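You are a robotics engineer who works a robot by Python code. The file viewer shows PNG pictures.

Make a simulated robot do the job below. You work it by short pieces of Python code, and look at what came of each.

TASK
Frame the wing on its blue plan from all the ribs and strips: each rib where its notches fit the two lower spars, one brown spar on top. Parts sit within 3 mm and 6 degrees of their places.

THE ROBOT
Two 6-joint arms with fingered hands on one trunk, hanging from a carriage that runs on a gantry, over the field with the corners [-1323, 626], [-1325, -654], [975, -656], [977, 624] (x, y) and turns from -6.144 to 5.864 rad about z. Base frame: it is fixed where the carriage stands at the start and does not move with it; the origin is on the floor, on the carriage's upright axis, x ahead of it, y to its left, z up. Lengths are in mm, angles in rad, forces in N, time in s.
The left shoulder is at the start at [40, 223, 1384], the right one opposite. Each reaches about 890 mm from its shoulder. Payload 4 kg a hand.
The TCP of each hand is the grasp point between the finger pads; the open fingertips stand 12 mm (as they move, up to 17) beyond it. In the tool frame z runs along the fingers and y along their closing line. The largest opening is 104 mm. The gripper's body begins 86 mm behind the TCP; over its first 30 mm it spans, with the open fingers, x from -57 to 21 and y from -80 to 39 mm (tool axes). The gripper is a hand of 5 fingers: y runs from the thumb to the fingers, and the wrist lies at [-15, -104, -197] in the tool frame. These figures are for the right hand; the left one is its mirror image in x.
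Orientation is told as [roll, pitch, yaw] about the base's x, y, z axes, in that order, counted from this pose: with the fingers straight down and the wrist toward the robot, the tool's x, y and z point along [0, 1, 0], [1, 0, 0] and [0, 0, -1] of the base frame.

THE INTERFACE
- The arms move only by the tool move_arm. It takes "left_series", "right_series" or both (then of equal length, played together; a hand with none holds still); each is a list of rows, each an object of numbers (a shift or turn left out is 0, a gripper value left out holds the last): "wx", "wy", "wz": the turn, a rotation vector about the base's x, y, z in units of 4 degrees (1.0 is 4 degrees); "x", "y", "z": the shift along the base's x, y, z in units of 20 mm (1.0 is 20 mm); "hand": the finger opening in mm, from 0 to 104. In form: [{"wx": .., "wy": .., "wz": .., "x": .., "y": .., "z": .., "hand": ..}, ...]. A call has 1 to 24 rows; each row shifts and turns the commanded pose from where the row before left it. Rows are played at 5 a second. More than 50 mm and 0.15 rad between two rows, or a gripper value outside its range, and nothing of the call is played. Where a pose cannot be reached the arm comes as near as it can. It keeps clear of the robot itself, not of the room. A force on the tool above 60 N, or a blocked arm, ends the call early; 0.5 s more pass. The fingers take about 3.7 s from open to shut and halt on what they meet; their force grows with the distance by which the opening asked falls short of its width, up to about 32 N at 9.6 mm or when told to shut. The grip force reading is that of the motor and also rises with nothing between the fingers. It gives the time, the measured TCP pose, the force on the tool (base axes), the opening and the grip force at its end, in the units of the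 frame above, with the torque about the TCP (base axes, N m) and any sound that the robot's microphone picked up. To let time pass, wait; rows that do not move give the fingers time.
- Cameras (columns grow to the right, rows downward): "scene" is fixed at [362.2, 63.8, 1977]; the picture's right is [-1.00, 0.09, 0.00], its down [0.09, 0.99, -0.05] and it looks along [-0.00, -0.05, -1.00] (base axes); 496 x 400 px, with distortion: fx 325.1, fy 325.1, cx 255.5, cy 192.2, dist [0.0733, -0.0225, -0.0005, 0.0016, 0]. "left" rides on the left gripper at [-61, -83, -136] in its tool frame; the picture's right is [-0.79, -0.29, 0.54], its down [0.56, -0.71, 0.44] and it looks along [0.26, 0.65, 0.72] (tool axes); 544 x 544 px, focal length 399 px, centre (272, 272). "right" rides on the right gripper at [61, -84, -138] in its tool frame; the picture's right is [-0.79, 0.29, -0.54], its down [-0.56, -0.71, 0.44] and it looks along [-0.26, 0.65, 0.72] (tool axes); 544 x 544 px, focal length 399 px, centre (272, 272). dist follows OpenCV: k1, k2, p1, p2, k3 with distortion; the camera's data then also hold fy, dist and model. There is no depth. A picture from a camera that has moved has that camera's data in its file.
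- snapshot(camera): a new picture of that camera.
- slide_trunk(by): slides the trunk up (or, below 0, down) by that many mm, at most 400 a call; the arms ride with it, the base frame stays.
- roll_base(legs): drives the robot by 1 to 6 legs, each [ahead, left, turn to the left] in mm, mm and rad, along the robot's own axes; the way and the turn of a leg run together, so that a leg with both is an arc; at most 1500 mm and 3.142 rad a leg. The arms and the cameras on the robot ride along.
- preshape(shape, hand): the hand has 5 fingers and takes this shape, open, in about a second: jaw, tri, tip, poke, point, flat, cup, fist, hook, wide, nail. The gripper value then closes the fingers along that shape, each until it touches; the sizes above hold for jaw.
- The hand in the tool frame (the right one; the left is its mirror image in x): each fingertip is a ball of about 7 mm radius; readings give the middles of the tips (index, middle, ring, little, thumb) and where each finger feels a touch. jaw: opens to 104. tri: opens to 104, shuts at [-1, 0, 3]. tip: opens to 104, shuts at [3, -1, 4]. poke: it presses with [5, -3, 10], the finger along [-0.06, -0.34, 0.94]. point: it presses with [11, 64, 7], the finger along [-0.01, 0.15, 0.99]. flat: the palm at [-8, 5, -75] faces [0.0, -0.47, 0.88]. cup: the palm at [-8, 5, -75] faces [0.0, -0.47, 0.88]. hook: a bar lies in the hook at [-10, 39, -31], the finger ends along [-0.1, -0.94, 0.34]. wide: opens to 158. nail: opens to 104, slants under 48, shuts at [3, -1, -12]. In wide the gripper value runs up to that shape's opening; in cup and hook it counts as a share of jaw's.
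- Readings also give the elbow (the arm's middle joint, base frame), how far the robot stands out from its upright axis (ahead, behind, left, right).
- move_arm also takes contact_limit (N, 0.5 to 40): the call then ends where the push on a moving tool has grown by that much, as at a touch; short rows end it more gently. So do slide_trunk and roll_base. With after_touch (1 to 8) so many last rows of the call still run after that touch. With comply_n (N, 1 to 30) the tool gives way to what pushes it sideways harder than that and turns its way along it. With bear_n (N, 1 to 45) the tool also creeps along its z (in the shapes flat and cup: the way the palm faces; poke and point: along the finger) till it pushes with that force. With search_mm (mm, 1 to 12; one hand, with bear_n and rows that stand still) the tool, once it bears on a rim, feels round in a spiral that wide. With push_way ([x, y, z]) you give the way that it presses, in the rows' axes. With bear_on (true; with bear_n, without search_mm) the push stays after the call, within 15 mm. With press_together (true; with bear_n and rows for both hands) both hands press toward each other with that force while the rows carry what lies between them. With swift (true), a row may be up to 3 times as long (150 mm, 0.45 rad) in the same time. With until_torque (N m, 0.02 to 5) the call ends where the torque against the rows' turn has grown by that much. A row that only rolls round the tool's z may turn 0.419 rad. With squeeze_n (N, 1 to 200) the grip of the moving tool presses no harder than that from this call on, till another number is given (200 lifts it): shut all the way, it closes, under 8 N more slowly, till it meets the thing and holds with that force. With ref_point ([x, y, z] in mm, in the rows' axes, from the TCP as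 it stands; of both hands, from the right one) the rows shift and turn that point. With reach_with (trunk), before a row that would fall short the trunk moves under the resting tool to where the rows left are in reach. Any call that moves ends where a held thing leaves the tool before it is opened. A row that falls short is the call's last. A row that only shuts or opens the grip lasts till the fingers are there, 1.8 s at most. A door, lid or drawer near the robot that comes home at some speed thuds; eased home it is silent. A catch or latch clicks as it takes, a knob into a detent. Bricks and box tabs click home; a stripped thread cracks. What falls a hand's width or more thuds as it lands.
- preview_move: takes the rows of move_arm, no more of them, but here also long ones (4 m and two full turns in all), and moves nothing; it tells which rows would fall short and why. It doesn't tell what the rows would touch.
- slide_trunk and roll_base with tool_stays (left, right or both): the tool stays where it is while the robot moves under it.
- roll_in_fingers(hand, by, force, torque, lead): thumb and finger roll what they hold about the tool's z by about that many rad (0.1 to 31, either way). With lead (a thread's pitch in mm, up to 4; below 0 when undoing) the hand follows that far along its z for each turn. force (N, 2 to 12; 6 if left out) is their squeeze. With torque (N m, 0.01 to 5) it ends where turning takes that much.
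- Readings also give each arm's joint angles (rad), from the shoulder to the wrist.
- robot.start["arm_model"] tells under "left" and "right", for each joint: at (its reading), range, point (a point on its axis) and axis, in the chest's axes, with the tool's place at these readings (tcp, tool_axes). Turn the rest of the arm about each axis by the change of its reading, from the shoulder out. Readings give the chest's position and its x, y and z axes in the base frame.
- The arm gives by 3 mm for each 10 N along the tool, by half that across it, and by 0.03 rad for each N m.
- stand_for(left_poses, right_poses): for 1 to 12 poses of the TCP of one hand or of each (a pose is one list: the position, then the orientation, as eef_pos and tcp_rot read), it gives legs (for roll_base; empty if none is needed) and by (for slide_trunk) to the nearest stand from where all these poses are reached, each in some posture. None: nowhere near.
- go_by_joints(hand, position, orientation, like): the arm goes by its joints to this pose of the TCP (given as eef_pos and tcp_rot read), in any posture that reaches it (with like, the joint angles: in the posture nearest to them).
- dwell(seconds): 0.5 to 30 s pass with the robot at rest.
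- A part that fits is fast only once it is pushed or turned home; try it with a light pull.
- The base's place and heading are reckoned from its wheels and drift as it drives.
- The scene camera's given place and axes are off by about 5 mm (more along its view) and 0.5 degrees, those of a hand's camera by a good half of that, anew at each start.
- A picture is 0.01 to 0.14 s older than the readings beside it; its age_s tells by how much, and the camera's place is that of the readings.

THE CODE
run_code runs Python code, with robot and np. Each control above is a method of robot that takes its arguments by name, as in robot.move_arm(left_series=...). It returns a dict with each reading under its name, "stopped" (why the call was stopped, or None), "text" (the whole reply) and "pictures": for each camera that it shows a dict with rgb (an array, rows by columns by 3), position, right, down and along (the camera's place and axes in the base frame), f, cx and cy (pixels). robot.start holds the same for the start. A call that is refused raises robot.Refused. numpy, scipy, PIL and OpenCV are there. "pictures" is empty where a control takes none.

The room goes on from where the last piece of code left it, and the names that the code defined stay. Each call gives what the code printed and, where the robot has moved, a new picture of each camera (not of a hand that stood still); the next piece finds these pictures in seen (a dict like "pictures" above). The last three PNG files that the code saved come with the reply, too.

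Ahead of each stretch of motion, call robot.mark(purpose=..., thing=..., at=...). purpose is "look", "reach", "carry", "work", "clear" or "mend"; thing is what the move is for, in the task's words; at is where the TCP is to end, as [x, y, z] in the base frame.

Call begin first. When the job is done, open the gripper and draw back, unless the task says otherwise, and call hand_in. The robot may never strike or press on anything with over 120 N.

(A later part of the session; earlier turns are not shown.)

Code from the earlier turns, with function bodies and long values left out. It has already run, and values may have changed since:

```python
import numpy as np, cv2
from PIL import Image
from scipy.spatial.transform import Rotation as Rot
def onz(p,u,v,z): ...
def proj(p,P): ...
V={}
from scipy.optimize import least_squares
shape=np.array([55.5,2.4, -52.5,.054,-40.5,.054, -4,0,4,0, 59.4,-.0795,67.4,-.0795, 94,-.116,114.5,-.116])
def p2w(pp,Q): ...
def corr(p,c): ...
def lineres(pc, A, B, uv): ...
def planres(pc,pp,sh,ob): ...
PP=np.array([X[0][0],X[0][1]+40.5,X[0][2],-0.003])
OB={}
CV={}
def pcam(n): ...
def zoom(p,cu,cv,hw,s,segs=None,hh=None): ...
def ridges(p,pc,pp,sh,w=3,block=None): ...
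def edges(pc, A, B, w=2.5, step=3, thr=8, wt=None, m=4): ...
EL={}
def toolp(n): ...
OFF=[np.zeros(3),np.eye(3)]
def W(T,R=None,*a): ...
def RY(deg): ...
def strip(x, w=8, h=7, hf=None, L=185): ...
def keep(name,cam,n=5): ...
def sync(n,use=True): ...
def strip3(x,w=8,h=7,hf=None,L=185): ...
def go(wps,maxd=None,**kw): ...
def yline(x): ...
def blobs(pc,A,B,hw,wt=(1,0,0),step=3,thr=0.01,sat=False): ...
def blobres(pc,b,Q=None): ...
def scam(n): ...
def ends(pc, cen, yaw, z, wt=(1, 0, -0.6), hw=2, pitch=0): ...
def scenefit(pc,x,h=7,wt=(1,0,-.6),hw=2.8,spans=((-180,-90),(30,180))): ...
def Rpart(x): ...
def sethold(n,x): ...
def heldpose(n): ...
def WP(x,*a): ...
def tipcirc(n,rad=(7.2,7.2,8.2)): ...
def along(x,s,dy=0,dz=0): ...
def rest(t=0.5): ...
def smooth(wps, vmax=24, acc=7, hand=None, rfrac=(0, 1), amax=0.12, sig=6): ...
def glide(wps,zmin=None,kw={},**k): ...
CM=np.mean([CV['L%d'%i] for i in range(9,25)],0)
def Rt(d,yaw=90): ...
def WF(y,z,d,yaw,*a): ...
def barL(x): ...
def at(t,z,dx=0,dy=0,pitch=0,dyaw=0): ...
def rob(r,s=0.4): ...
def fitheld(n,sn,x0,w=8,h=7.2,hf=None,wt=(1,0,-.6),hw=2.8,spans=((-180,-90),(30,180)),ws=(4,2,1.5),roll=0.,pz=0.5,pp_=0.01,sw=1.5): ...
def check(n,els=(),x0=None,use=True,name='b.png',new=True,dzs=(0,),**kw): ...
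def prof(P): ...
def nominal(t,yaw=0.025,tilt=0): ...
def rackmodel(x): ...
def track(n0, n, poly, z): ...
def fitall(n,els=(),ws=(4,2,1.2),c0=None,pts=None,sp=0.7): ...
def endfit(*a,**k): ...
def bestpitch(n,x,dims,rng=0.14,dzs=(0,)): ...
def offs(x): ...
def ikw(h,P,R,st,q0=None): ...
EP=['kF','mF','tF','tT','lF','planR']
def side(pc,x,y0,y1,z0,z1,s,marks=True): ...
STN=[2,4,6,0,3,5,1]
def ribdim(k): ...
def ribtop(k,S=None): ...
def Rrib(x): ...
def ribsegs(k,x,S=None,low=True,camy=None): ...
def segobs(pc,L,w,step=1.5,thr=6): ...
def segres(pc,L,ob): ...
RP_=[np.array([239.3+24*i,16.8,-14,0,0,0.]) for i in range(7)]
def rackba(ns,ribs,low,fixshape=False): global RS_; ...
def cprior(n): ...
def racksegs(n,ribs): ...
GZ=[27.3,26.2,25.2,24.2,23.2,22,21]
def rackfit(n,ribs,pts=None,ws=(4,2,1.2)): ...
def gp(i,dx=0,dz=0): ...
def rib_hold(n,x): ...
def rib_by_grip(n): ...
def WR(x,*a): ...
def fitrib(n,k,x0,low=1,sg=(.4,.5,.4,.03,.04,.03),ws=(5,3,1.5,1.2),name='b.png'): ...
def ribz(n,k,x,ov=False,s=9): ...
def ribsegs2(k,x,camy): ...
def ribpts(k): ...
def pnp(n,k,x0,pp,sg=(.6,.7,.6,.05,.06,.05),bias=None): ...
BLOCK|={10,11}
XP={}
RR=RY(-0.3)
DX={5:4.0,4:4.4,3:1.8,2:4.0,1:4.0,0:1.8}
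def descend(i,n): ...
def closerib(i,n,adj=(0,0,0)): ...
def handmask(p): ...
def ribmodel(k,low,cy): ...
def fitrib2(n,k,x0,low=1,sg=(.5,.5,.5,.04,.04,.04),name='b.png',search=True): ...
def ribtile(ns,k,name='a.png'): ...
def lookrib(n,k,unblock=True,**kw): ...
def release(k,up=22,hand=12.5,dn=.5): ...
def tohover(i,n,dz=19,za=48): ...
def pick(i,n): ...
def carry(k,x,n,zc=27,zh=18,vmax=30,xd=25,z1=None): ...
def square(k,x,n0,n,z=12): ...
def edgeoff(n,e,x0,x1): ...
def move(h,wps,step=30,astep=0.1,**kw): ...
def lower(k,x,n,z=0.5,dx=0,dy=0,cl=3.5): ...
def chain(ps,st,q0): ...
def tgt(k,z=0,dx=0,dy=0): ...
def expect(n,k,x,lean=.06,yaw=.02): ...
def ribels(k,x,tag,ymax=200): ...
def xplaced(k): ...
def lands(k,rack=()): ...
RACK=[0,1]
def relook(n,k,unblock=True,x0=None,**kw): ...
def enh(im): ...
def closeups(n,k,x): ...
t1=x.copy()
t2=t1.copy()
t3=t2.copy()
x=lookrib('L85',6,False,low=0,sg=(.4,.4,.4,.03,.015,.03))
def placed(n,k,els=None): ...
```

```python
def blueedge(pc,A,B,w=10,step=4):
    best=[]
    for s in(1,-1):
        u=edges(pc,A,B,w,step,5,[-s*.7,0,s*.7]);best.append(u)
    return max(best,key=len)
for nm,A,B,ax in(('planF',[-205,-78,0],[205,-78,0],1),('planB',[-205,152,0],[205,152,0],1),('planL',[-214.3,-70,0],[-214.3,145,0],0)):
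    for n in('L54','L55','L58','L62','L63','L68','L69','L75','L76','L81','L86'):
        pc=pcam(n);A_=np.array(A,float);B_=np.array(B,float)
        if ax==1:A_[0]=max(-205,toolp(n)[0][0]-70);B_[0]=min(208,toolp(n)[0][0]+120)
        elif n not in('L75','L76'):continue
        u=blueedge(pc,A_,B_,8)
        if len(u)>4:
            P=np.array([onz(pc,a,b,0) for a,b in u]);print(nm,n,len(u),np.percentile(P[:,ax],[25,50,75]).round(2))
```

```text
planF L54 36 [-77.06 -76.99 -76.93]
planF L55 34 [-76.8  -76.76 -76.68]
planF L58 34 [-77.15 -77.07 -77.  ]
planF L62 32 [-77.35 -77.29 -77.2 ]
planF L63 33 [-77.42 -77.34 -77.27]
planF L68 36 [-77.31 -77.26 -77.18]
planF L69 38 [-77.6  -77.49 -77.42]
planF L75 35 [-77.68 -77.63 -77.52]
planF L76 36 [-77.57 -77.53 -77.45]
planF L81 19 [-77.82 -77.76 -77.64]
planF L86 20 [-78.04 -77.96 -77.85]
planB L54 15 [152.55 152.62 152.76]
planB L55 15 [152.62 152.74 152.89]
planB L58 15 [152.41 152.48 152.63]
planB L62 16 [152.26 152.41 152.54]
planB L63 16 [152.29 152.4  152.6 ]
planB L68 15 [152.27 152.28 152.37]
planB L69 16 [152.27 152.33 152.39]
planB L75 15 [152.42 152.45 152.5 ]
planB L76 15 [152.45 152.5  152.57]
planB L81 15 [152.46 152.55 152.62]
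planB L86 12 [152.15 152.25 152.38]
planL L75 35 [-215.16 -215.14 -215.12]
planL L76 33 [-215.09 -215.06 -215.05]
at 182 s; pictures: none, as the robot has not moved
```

```python
EL['planF']=(np.array([-208,-77.35,0.]),np.array([208,-77.35,0.]));EL['planB']=(np.array([-208,152.45,0.]),np.array([208,152.45,0.]));EL['planL']=(np.array([-215.1,-72,0.]),np.array([-215.1,148,0.]))
FIX=['planF','planB','planL','planR']
def eledges(pc,e,w):
    if e in FIX:return blueedge(pc,EL[e][0],EL[e][1],w,4)
    return edges(pc,EL[e][0],EL[e][1],w,1 if e.startswith('bar') else 3)
def fitall(n,els=(),ws=(4,2,1.2),c0=None,pts=None,sp=0.7,sr=.001):
    c=CM.copy() if c0 is None else c0.copy();cp=c.copy();V[n].setdefault('block',set(BLOCK))
    for w in ws:
        CV[n]=c;ob=ridges(V[n],corr(V[n],c),PP,shape,w,V[n]['block']);pc=pcam(n)
        eo=[(p2w(PP,EL[e][0]),p2w(PP,EL[e][1]),eledges(pc,e,w*1.3)) for e in els];eo=[e for e in eo if len(e[2])]
        def f(c):
            q=corr(V[n],c);return np.concatenate([rob(planres(q,PP,shape,ob),w/3) if len(ob) else []]+[rob(lineres(q,*e),w/3) for e in eo]+[rob((proj(q,pts[0])-pts[1]).ravel(),w/3) if pts else []]+[(c-cp)/[sp,sp,sp,sr,sr,sr]*0.5])
        r=least_squares(f,c,x_scale=[1,1,1,.004,.004,.004]);c=r.x
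    OB[n]=ob;CV[n]=c;print(n,len(ob),sum(len(e[2]) for e in eo),'rms',np.sqrt(np.mean(r.fun[:-6]**2)).round(2),c[:3],c[3:]*1000)
EL['kF']=(EL['kF'][0],EL['kF'][1]+[0,-.8,0]);EL['mF']=(EL['mF'][0],EL['mF'][1]+[0,-1.1,0])
EP=['kF','mF','tF','tT','lF']+FIX
V['L86']['block']=set(BLOCK);fitall('L86',FIX+['tF','tT']+ribels(2,RP_[0],'r0',0)+ribels(4,RP_[1],'r1',0),c0=cprior('L86'),sp=1.5,ws=(6,4,2,1.2));sync('L86')
print({e:edgeoff('L86',e,125,155) for e in EP[:5]})
XP[6]=fitrib('L86',6,tgt(6),low=1,sg=(1,1,.5,.01,.03,.02),name=None,ws=(4,2,1.5,1.2))
tohover(1,'L87',21,47)
```

```text
L86 0 95 rms 0.19 [-0.667 -2.28  -9.257] [4.05  3.443 0.173]
L86 tool in plan [167.627  12.905  45.024] [-1.865 -2.847 -6.36 ] | minus cmd [-1.111 -0.653  0.955] [-2.163  5.538  0.403] | minus read [ 2.191 -0.649 -0.781] [-0.848  3.198 -1.211]
{'kF': (np.float64(-0.0), 20), 'mF': (np.float64(0.04), 20), 'tF': (np.float64(0.09), 13), 'tT': (np.float64(0.07), 19), 'lF': (np.float64(0.45), 18)}
  rib [163.975  -1.381   0.278] turn mrad (pitch,lean,yaw) [ 9.7 11.8  2.1] n 93 med 0.18 | grip pt in tool [-0.616 -4.589 25.556]
  7 rows [[172.2, 14.5, 44.7], [204.4, 22.8, 45.8], [250.0, 32.4, 41.5], [265.3, 32.4, 31.7]]
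t 184.0 stopped: None | pos [364.1, -126.0, 875.7] rot [-0.002, -0.001, -0.004] | cmd [ 367.2 -126.3  872.3] [ 0.001  0.002 -0.007]
  F [-1.0, 0.2, 0.3] T [-0.01, 0.02, -0.03] open 9.2 grip 0.0 
  tips [[-6.6, 12.7, 3.5], [9.4, 11.6, 4.8], [26.4, -7.2, -55.2], [41.3, -10.0, -61.4], [-0.6, -12.4, 2.8]] 
  q [0.03, 0.192, 0.0, 1.829, 0.773, -1.541, -1.038] chest [404.8, -607.6, 1384.1]
  > left joints allow a turn about the tool's z of: [0.698, -1.222]
L87 178 med 0.2 [ 0.144  1.23   0.235  0.378 -0.046 -1.266]
L87 tool in plan [266.677  33.225  31.568] [-0.277  0.214 -0.247] | minus cmd [-0.35   0.437  0.396] [-5.808  1.757  0.945] | minus read [ 2.116  0.032 -2.763] [-2.964  2.251 -1.402]
want [265.327  32.387  31.673]
  rib [263.515  16.442 -14.076] turn mrad (pitch,lean,yaw) [ 2.8  7.  -2.6] n 62 med 0.13 | grip pt in tool [-0.737 -2.877 24.415]
at 184 s; pictures: scene, left, b.png
```

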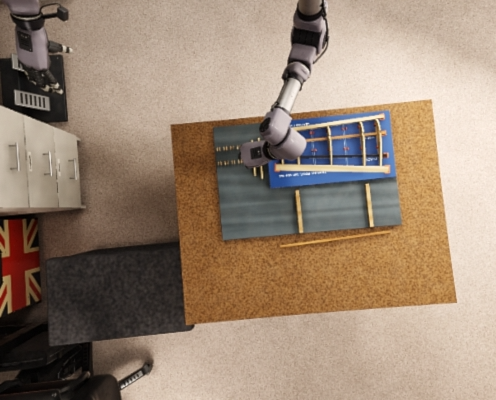

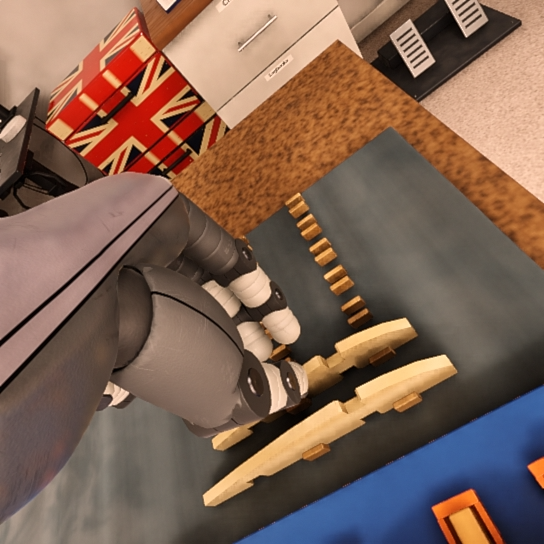

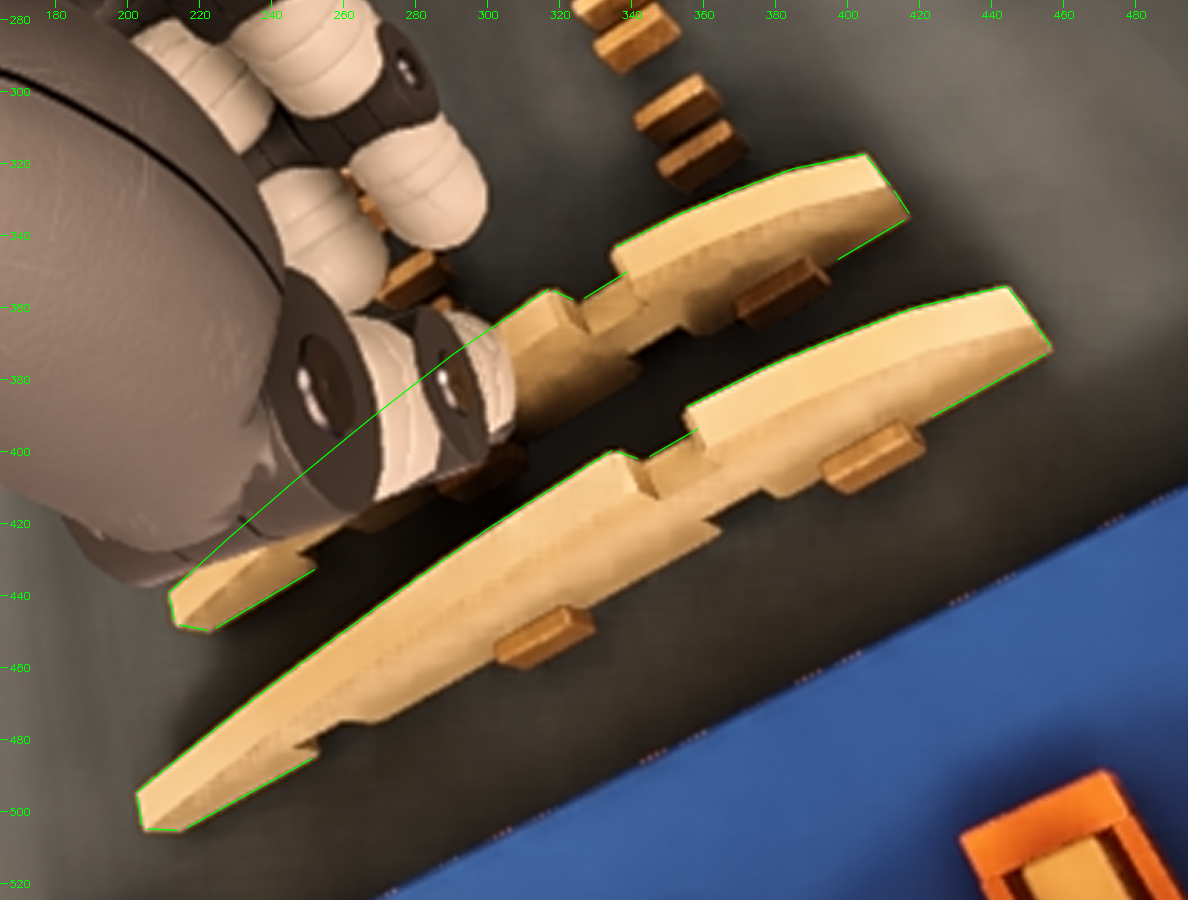

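```python
def pick(i,n):
    k=STN[i]
    go([W(gp(i,1.9,14),RR,None,7),W(gp(i,min(2.2,DX[i]),5),RR,None,4.6),W(gp(i,DX[i],0),RR,None,3)]+[W(gp(i,min(DX[i],3.6),0),RR,1.2)]*3,maxd=25,squeeze_n=8)
    keep(n,'left',5)
    if i>=1: rackfit(n,list(range(max(0,i-4),i)))
    else: fitall(n,EP,c0=cprior(n),sp=1.5,ws=(6,4,2,1.2))
    sync(n);x=fitrib2(n,k,RP_[i]+[0,0,0,0,.05 if DX[i]>3 else 0,0],low=2,sg=(1,.3,.3,.01,.05,.03),search=False);rib_hold(n,x);return x
GZ[4]=24.2;OFF[0]=OFF[0]+[-.6,-.5,0];OFF[1]=Rot.from_rotvec([-.003,.001,0]).as_matrix();DX[1]=3.8
x=pick(1,'L88')
```

```text
to plan [266.4  32.4  23.8] delta [-0.7 -0.3 -7.4]
  to plan [266.7  32.4  14.8] delta [ 0.3 -0.  -9. ]
  to plan [268.3  32.4   9.8] delta [ 1.6 -0.  -5. ]
  to plan [268.1  32.4   9.8] delta [-0.2  0.   0. ]
  to plan [268.1  32.4   9.8] delta [0. 0. 0.]
  to plan [268.1  32.4   9.8] delta [0. 0. 0.]
t 186.7 stopped: None | pos [363.7, -126.4, 854.9] rot [-0.004, 0.001, -0.007] | cmd [ 368.3 -126.7  850.9] [ 0.003 -0.001 -0.007]
  F [-0.8, -0.2, -0.1] T [0.02, 0.01, -0.04] open 2.5 grip 7.5 
  tips [[-5.9, 7.2, 3.3], [10.4, 6.8, 3.5], [25.8, -6.5, -60.9], [41.9, -9.6, -65.8], [-0.1, -9.1, 2.9]] 
  q [0.028, 0.178, 0.0, 1.763, 0.763, -1.496, -1.087] chest [404.8, -607.7, 1384.1]
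  > left_mean force: [-0.74, -0.16, -0.28]
  > left_touch: [[-5.6, 2.2, 2.8], [9.4, 1.7, 3.6], -, -, [0.2, -3.2, 2.9]]
  > right_mean force: [0.1, 0.22, 0.24]
  > left joints allow a turn about the tool's z of: [0.873, -1.222]
L88 133 med 0.18 [ 0.549  1.748 -0.765 -0.029  0.291 -0.16 ]
L88 tool in plan [266.897  32.45    9.987] [-0.294  0.167 -0.283] | minus cmd [-1.18 -0.    0.21] [-8.111  3.933  0.308] | minus read [ 1.829 -0.286 -3.033] [-1.817  1.228 -0.582]
  rib [263.481  16.512 -13.719] mrad (pitch,lean,yaw) [ 5.4 97.6  7. ] n 131 med 0.28 | grip pt in tool [-0.036 -1.497  3.017] [104.]
at 187 s; pictures: scene, left, b.png
```

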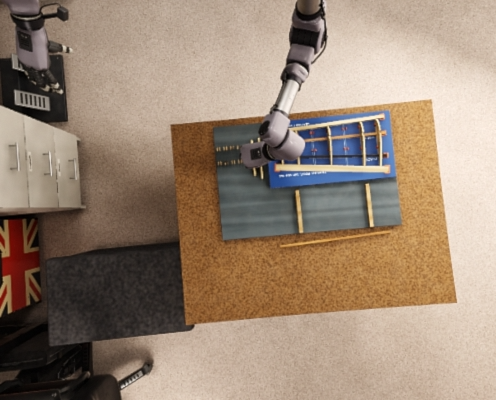

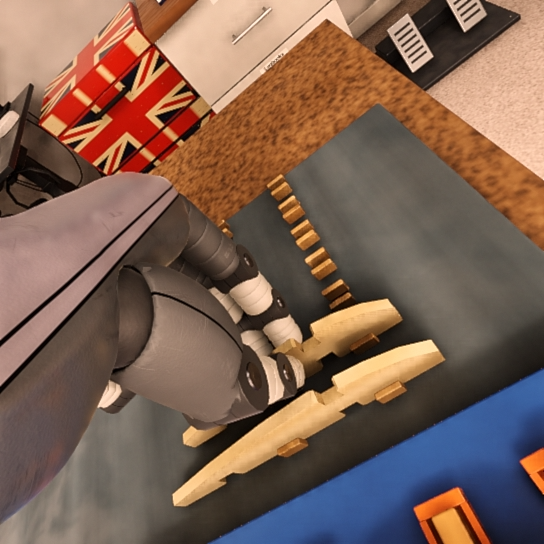

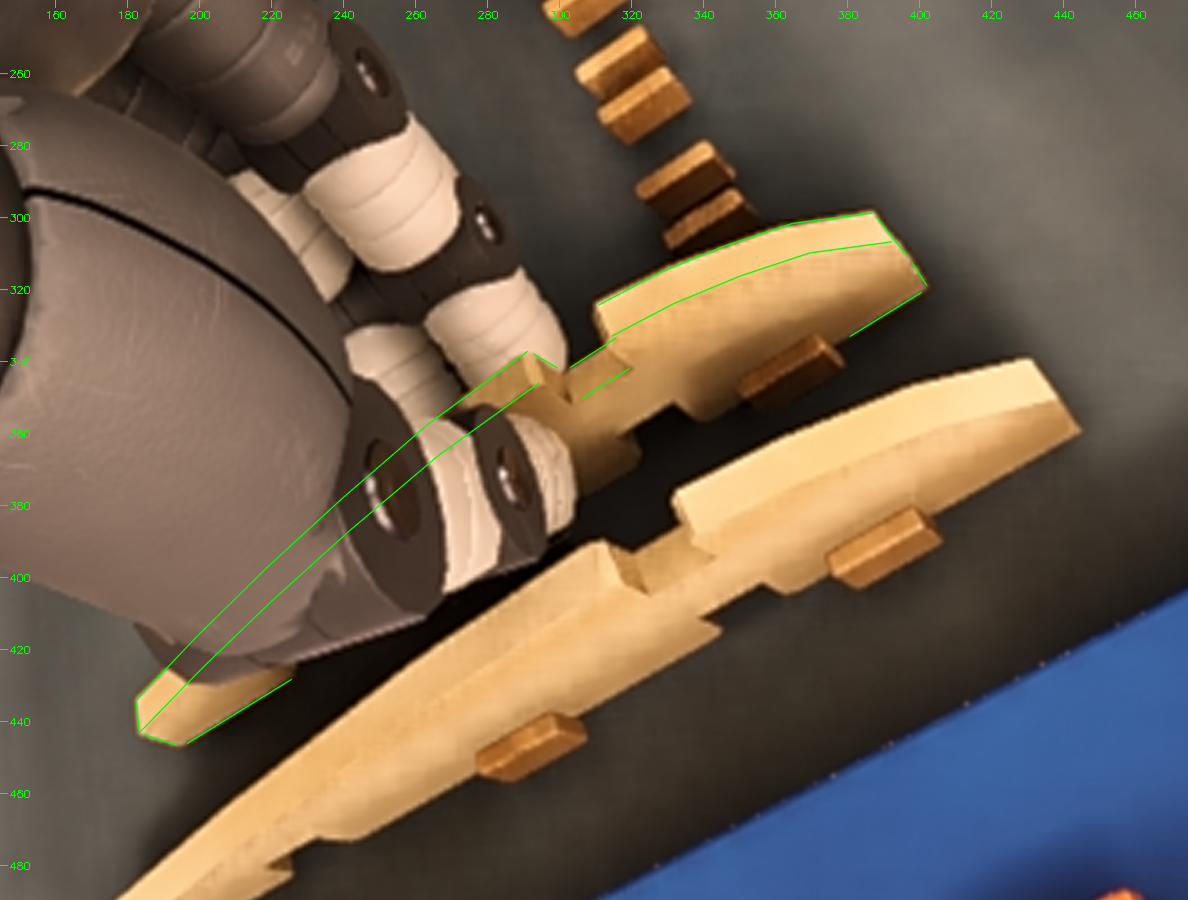

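```python
def tgt(k,z=0,dx=0,dy=0): xk=(k-3)*55;return np.array([xk+dx,-0.95+dy,z,0,0,0],float)
def xplaced(k): x=XP[k];return np.array([x[0]+x[4]*18+x[2]*.5,{6:-1.2,5:-.7}.get(k,-.4),0,0,0,x[5]])
RACK=[0]
x=expect('L88',4,x,lean=.07,yaw=.04)
x=carry(4,x,'L89',zc=34,z1=31,vmax=26,xd=20,zh=18)
```

```text
17 rows [[266.9, 32.4, 12.6], [240.8, 30.1, 55.2], [100.1, 17.2, 57.4], [55.8, 15.1, 41.8]]
t 190.6 stopped: None | pos [152.3, -143.1, 884.1] rot [-0.002, -0.057, -0.039] | cmd [ 157.1 -143.7  882.7] [-0.002 -0.054 -0.042]
  F [0.0, 0.2, 0.2] T [0.0, 0.0, -0.01] open 2.2 grip 8.3 
  tips [[-5.9, 7.2, 3.3], [9.9, 5.9, 3.5], [26.6, -5.3, -65.3], [43.4, -7.9, -70.8], [-0.1, -9.1, 2.9]] 
  q [-0.382, 1.028, 0.0, 1.81, 1.656, -1.009, -1.276] chest [404.9, -607.7, 1384.1]
  > left_touch: [[-6.5, 2.1, 3.6], [9.3, 0.3, 3.2], -, -, [0.1, -3.0, 3.0]]
  > left joints allow a turn about the tool's z of: [1.047, -3.316]
L89 28 274 rms 0.31 [ -0.039  -2.064 -10.088] [2.267 4.985 0.594]
L89 tool in plan [55.399 14.615 42.268] [-0.13  -3.144 -2.108] | minus cmd [-1.541 -0.447  0.695] [-0.848 -1.125  3.733] | minus read [ 2.086 -1.069 -0.527] [-0.615  2.233 -0.595]
  by grip [53.814 -1.229 18.36 ] [ 7.2 15.   3.5]
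  rib [53.936 -1.167 18.612] mrad (pitch,lean,yaw) [13.5  7.5 23.1] n 160 med 0.23 | grip pt in tool [-0.122 -1.819  2.646] [124. 124. 124. 124. 124. 124.]
at 191 s; pictures: scene, left, b.png
```

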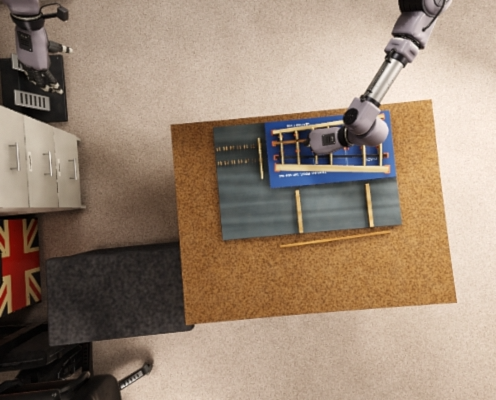

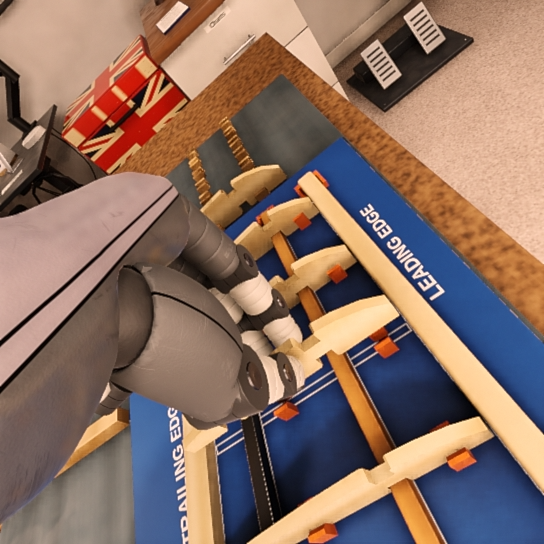

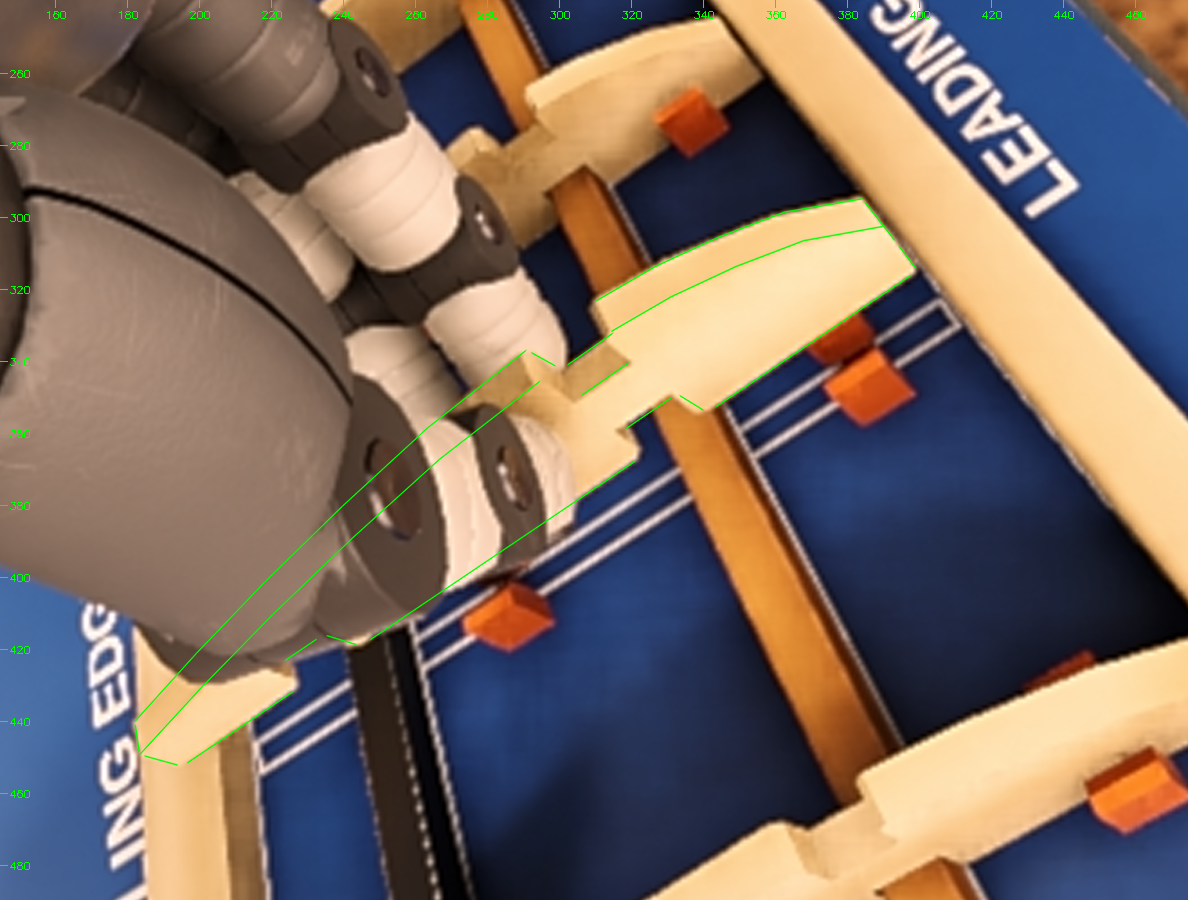

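```python
x=square(4,x,'L89','L90',11.8);print({e:edgeoff('L90',e,15,45) for e in EP[:5]})
```

```text
4 rows [[55.7, 14.7, 41.0], [56.1, 14.9, 38.9], [56.5, 15.0, 36.8], [56.8, 15.1, 35.2]]
t 191.9 stopped: None | pos [154.7, -143.5, 877.7] rot [-0.016, -0.059, -0.064] | cmd [ 158.6 -143.2  875.7] [-0.015 -0.054 -0.064]
  F [0.1, -0.8, -0.1] T [0.02, -0.04, -0.01] open 2.2 grip 8.4 
  tips [[-5.9, 7.2, 3.3], [9.9, 5.9, 3.5], [26.6, -5.3, -65.3], [43.4, -7.9, -70.8], [-0.1, -9.1, 2.9]] 
  q [-0.33, 0.972, 0.0, 1.77, 1.627, -1.091, -1.3] chest [404.9, -607.7, 1384.1]
  > left_touch: [[-5.9, 2.5, 2.8], [10.5, 0.9, 3.5], -, -, [0.1, -2.5, 2.3]]
  > left joints allow a turn about the tool's z of: [1.047, -3.316]
L90 22 281 rms 0.3 [-0.745 -2.645 -9.751] [ 2.159  4.599 -0.78 ]
L90 tool in plan [56.769 15.638 35.166] [-1.019 -3.127 -3.527] | minus cmd [-1.602  0.076  0.621] [-2.678 -0.062  1.202] | minus read [ 1.966 -0.225 -0.65 ] [-1.585  3.216  0.06 ]
  by grip [54.873 -0.465 11.758] [-1.8  8.5 -2.5]
  rib [54.732 -0.545 12.05 ] mrad (pitch,lean,yaw) [-3.2  5.7 -2.3] n 161 med 0.21 | grip pt in tool [-0.19  -2.003  2.366] [113. 113. 113. 113. 113. 113.]
{'kF': (np.float64(-0.2), 20), 'mF': (np.float64(-0.1), 20), 'tF': (np.float64(0.98), 13), 'tT': (np.float64(-0.04), 19), 'lF': (np.float64(0.16), 7)}
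at 192 s; pictures: scene, left, b.png
```

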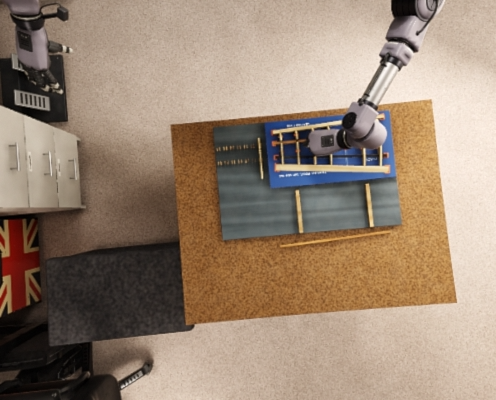

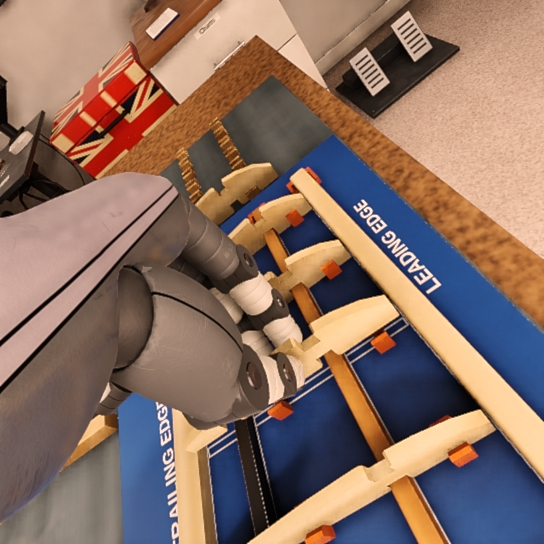

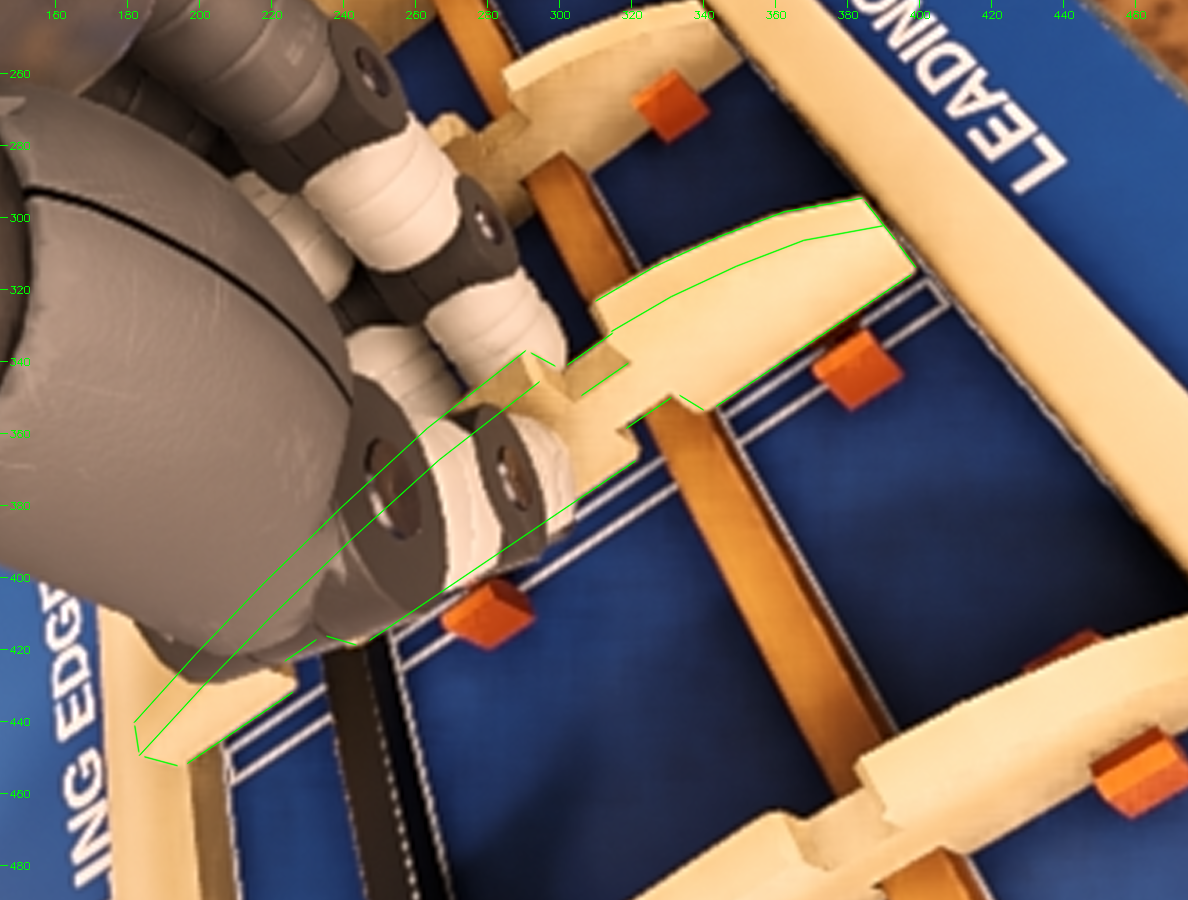

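```python
rib_hold('L90',x);x=lower(4,x,'L91',dx=0.1,dy=-0.4)
```

```text
to plan [58.5 15.2 32. ] delta [ 0.1 -0.4 -2.6]
  to plan [58.5 15.2 23. ] delta [ 0.  0. -9.]
t 193.7 stopped: stopped in row 5 (left hand): the force on the tool changed by as much as was asked; the commanded pose now lies on the row's line, as far along as the tool got | pos [154.4, -142.3, 866.5] rot [-0.017, -0.058, -0.064] | cmd [ 158.7 -143.6  864.5] [-0.015 -0.054 -0.064]
  F [-1.8, 0.8, 1.5] T [0.0, 0.01, 0.01] open 2.5 grip 7.8 
  tips [[-6.5, 6.2, 3.6], [9.9, 5.9, 3.5], [26.6, -4.3, -65.7], [43.1, -6.4, -71.1], [-0.6, -7.7, 2.1]] 
  q [-0.309, 0.927, 0.0, 1.738, 1.593, -1.117, -1.321] chest [404.7, -607.6, 1384.1]
  > left_touch: [[-6.2, 2.2, 3.2], [10.6, 1.6, 2.8], -, -, [0.3, -2.8, 2.9]]
  > left joints allow a turn about the tool's z of: [1.047, -3.316]
  > stopped in row 5 (left hand): the force on the tool changed by as much as was asked; the commanded pose now lies on the row's line, as far along as the tool got
L91 0 278 rms 0.32 [ 0.567 -3.288 -9.531] [2.453 3.057 1.841]
L91 tool in plan [57.032 15.623 23.709] [-0.951 -3.135 -3.486] | minus cmd [-1.44   0.461  0.376] [-1.506 -0.274  1.972] | minus read [ 2.409 -1.379 -0.947] [ 0.836  2.271 -0.126]
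  by grip [55.012 -0.535  0.573] [-2.1  5.5 -1.5]
  rib [54.678 -0.65   0.719] mrad (pitch,lean,yaw) [ 7.5 22.9  9.8] n 108 med 0.31 | grip pt in tool [-0.516 -2.12   2.069] [67.]
at 194 s; pictures: scene, left, b.png
```

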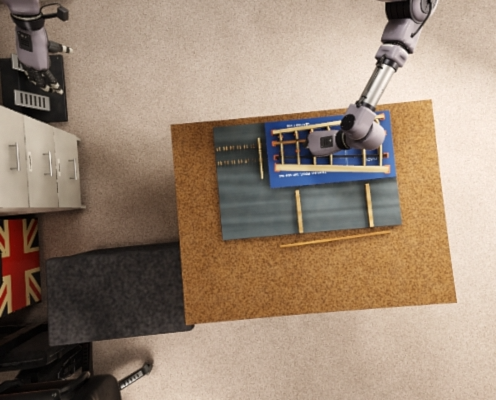

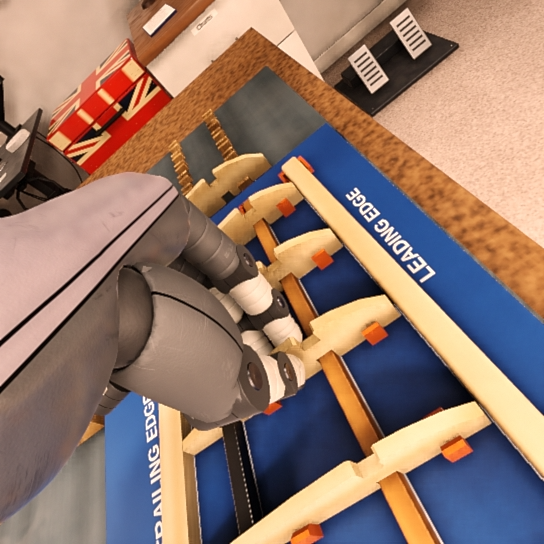

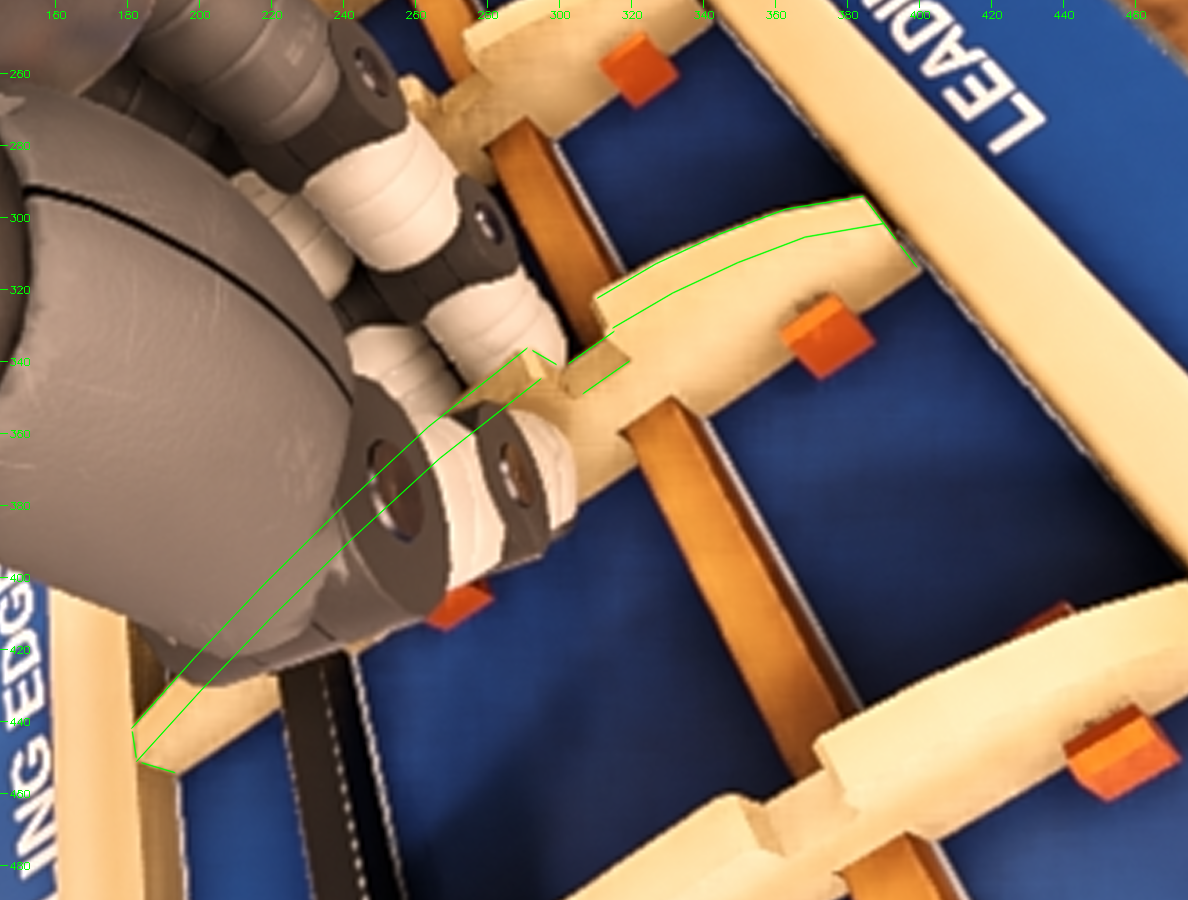

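```python
release(4,up=22,dn=.1);XP[4]=placed('L92',4)
```

```text
t 196.2 stopped: None | pos [155.8, -144.5, 887.3] rot [-0.017, -0.058, -0.064] | cmd [ 158.7 -143.6  886.5] [-0.015 -0.054 -0.064]
  F [0.3, 0.5, -0.1] T [0.01, 0.0, 0.04] open 13.7 grip 0.1 
  tips [[-8.1, 13.2, 3.6], [10.2, 13.1, 4.9], [25.1, -7.0, -55.4], [42.0, -9.0, -62.4], [0.4, -14.0, 3.0]] 
  q [-0.358, 1.019, 0.0, 1.805, 1.656, -1.058, -1.279] chest [404.9, -607.7, 1384.1]
  > left joints allow a turn about the tool's z of: [0.873, -3.316]
L92 0 271 rms 0.33 [ 1.204 -2.077 -8.583] [2.088 3.582 0.379]
L92 tool in plan [57.029 13.77  44.912] [-0.91  -3.168 -3.517] | minus cmd [-1.443 -1.392 -0.42 ] [-0.828 -0.887  1.471] | minus read [ 1.504 -1.042 -1.588] [0.551 2.117 0.097]
  rib [53.717 -0.699  0.282] turn mrad (pitch,lean,yaw) [ 3.8 26.4  3.2] n 58 med 0.19 | grip pt in tool [ 1.653 -4.215 23.655]
{'kF': (np.float64(-0.2), 18), 'mF': (np.float64(0.08), 18), 'tF': (np.float64(0.88), 13), 'tT': (np.float64(-0.17), 18), 'lF': (np.float64(1.15), 18)}
at 196 s; pictures: scene, left, b.png
```

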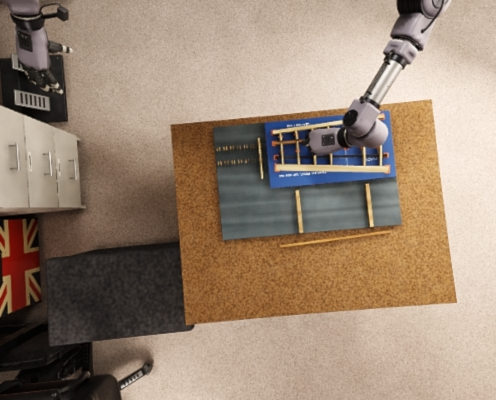

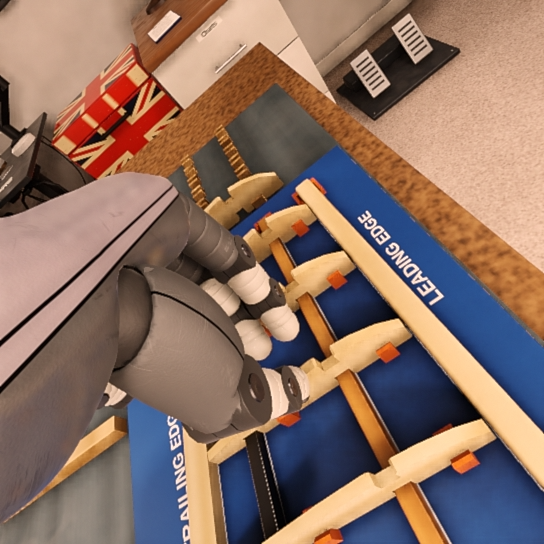

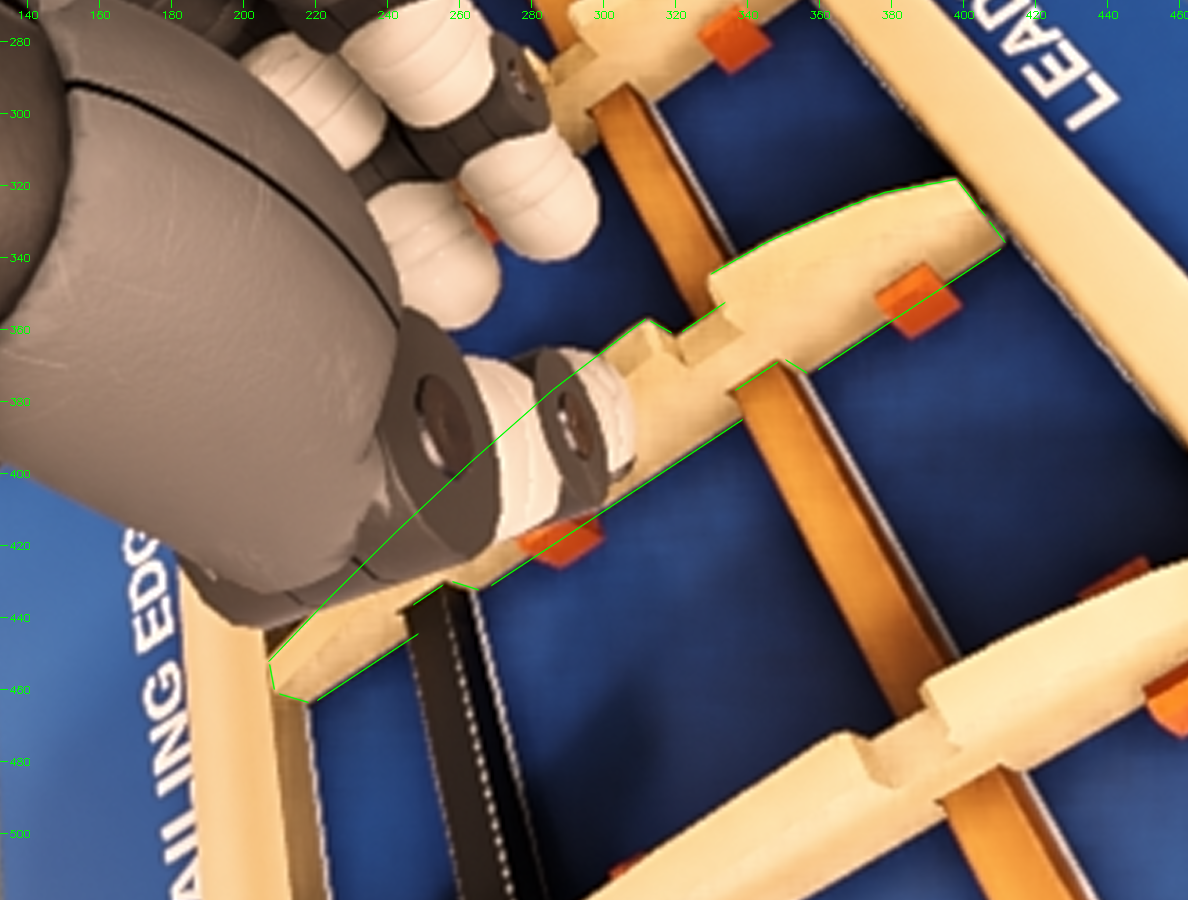

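```python
GZ[2]=25.7;tohover(0,'L93',20,46)
```

```text
10 rows [[61.7, 15.4, 45.8], [118.1, 22.8, 45.9], [209.5, 34.9, 45.9], [241.3, 35.9, 31.7]]
t 198.6 stopped: None | pos [340.8, -123.3, 874.9] rot [-0.005, 0.0, -0.011] | cmd [ 343.3 -122.7  872.3] [ 0.001  0.002 -0.007]
  F [0.7, 0.0, 0.2] T [-0.06, -0.01, 0.02] open 9.0 grip 0.0 
  tips [[-6.4, 10.7, 3.4], [9.8, 13.3, 3.9], [26.6, -7.3, -54.8], [42.0, -9.0, -62.4], [0.4, -12.5, 3.5]] 
  q [0.009, 0.276, 0.0, 1.831, 0.853, -1.513, -1.035] chest [404.9, -607.7, 1384.1]
  > left joints allow a turn about the tool's z of: [0.698, -1.396]
L93 137 med 0.13 [ 0.297  0.038 -0.023  0.301 -0.114 -0.443]
L93 tool in plan [242.991  35.864  31.323] [-0.378  0.188 -0.471] | minus cmd [-0.048 -0.482  0.15 ] [-7.579  1.333 -2.96 ] | minus read [ 2.238 -0.39  -2.164] [-2.042  1.646 -0.118]
want [241.339  35.946  31.673]
  rib [239.38   16.445 -13.927] turn mrad (pitch,lean,yaw) [ 3.9 12.6  2.4] n 89 med 0.1 | grip pt in tool [ 0.119 -3.301 22.986]
at 199 s; pictures: scene, left, b.png
```

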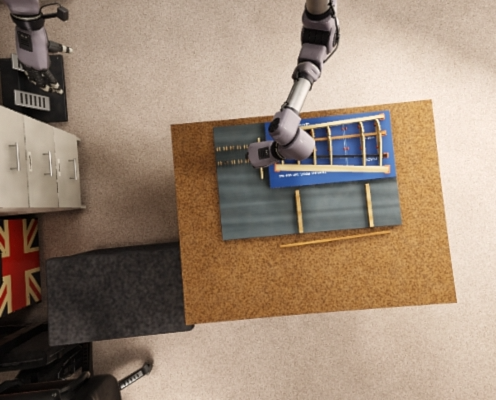

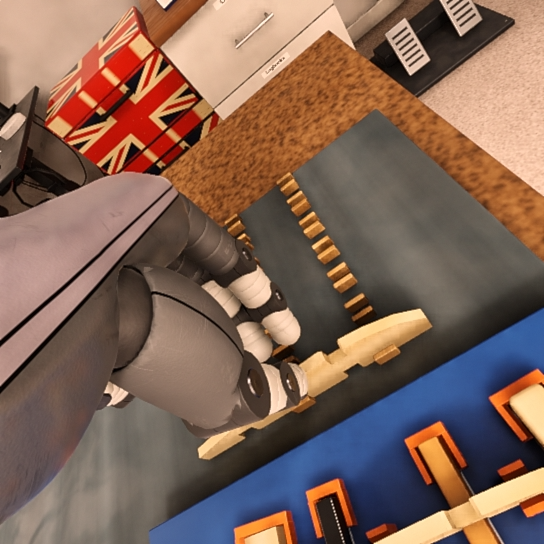

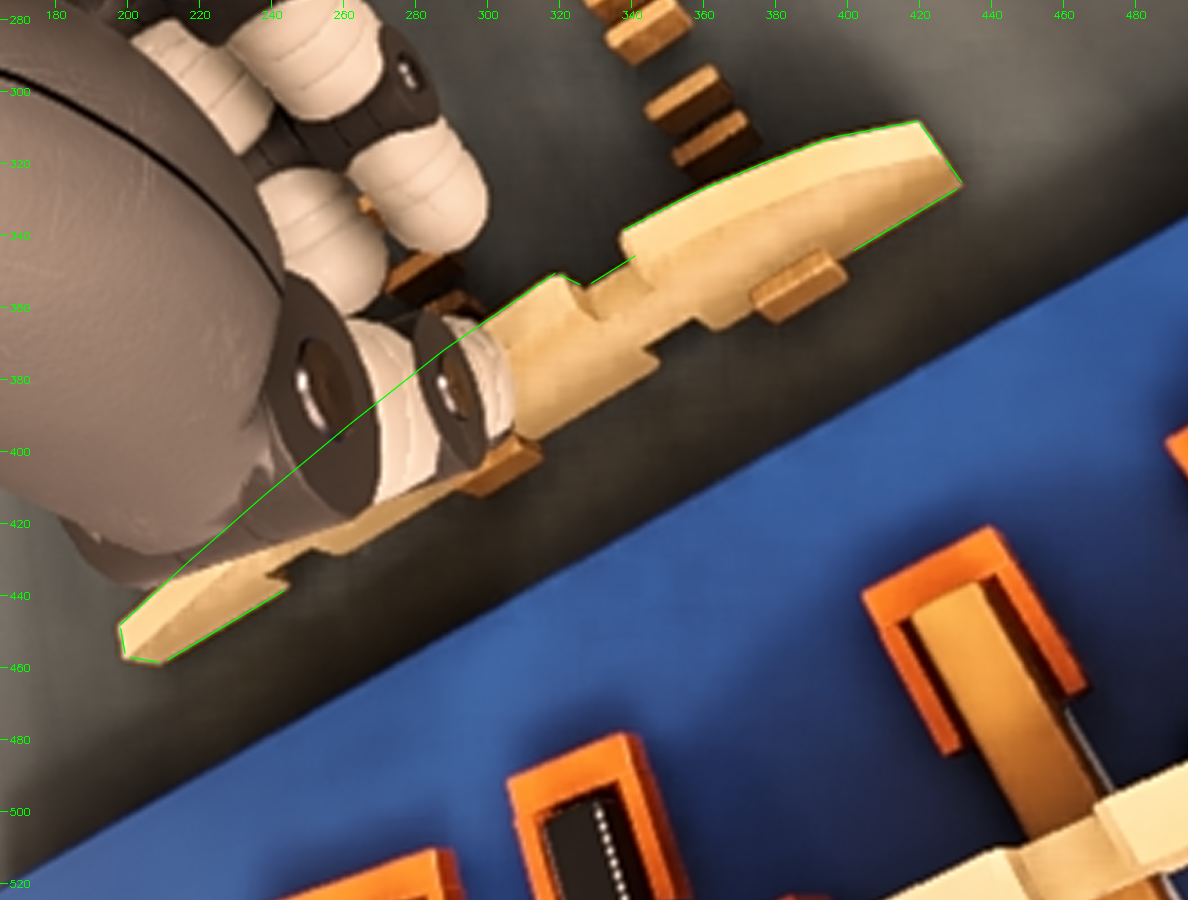

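```python
OFF[0]=OFF[0]+[-.9,0,0];OFF[1]=Rot.from_rotvec([-.004,.001,-.002]).as_matrix();DX[0]=2.0
x=pick(0,'L94')
```

```text
to plan [242.4  36.4  25.5] delta [-0.7  0.1 -5.7]
  to plan [242.5  36.4  16.5] delta [ 0.1 -0.  -9. ]
  to plan [242.5  36.4  11.5] delta [ 0.  0. -5.]
  to plan [242.5  36.4  11.5] delta [0. 0. 0.]
  to plan [242.5  36.4  11.5] delta [0. 0. 0.]
  to plan [242.5  36.4  11.5] delta [0. 0. 0.]
t 201.4 stopped: None | pos [338.0, -122.4, 854.2] rot [0.003, -0.003, -0.001] | cmd [ 342.7 -122.6  852.7] [ 0.004 -0.001 -0.005]
  F [0.0, 0.5, -0.2] T [-0.01, 0.0, -0.03] open 1.5 grip 7.7 
  tips [[-5.9, 7.3, 3.6], [8.7, 6.5, 4.3], [25.8, -7.4, -63.0], [42.5, -8.8, -68.1], [-0.7, -8.4, 2.4]] 
  q [0.0, 0.262, 0.0, 1.778, 0.84, -1.463, -1.08] chest [404.9, -607.7, 1384.1]
  > left_mean force: [0.19, -0.1, -0.29]
  > left_touch: [[-5.6, 1.9, 3.2], [9.9, 2.4, 4.6], -, -, [0.0, -3.2, 3.1]]
  > right_mean force: [0.01, 0.35, 0.02]
  > left joints allow a turn about the tool's z of: [0.873, -1.571]
L94 0 67 rms 0.23 [ 0.418 -1.65  -9.65 ] [ 3.566  4.517 -1.523]
L94 tool in plan [240.972  35.587  12.061] [0.107 0.067 0.019] | minus cmd [-1.516 -0.842  0.539] [-2.142  2.157  3.565] | minus read [ 2.075 -1.121 -1.046] [-1.895  2.322 -0.479]
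  rib [239.514  16.171 -13.711] mrad (pitch,lean,yaw) [ 4.4 54.3 16.7] n 170 med 0.32 | grip pt in tool [-0.013 -0.571  3.511] [133.]
at 201 s; pictures: scene, left, b.png
```

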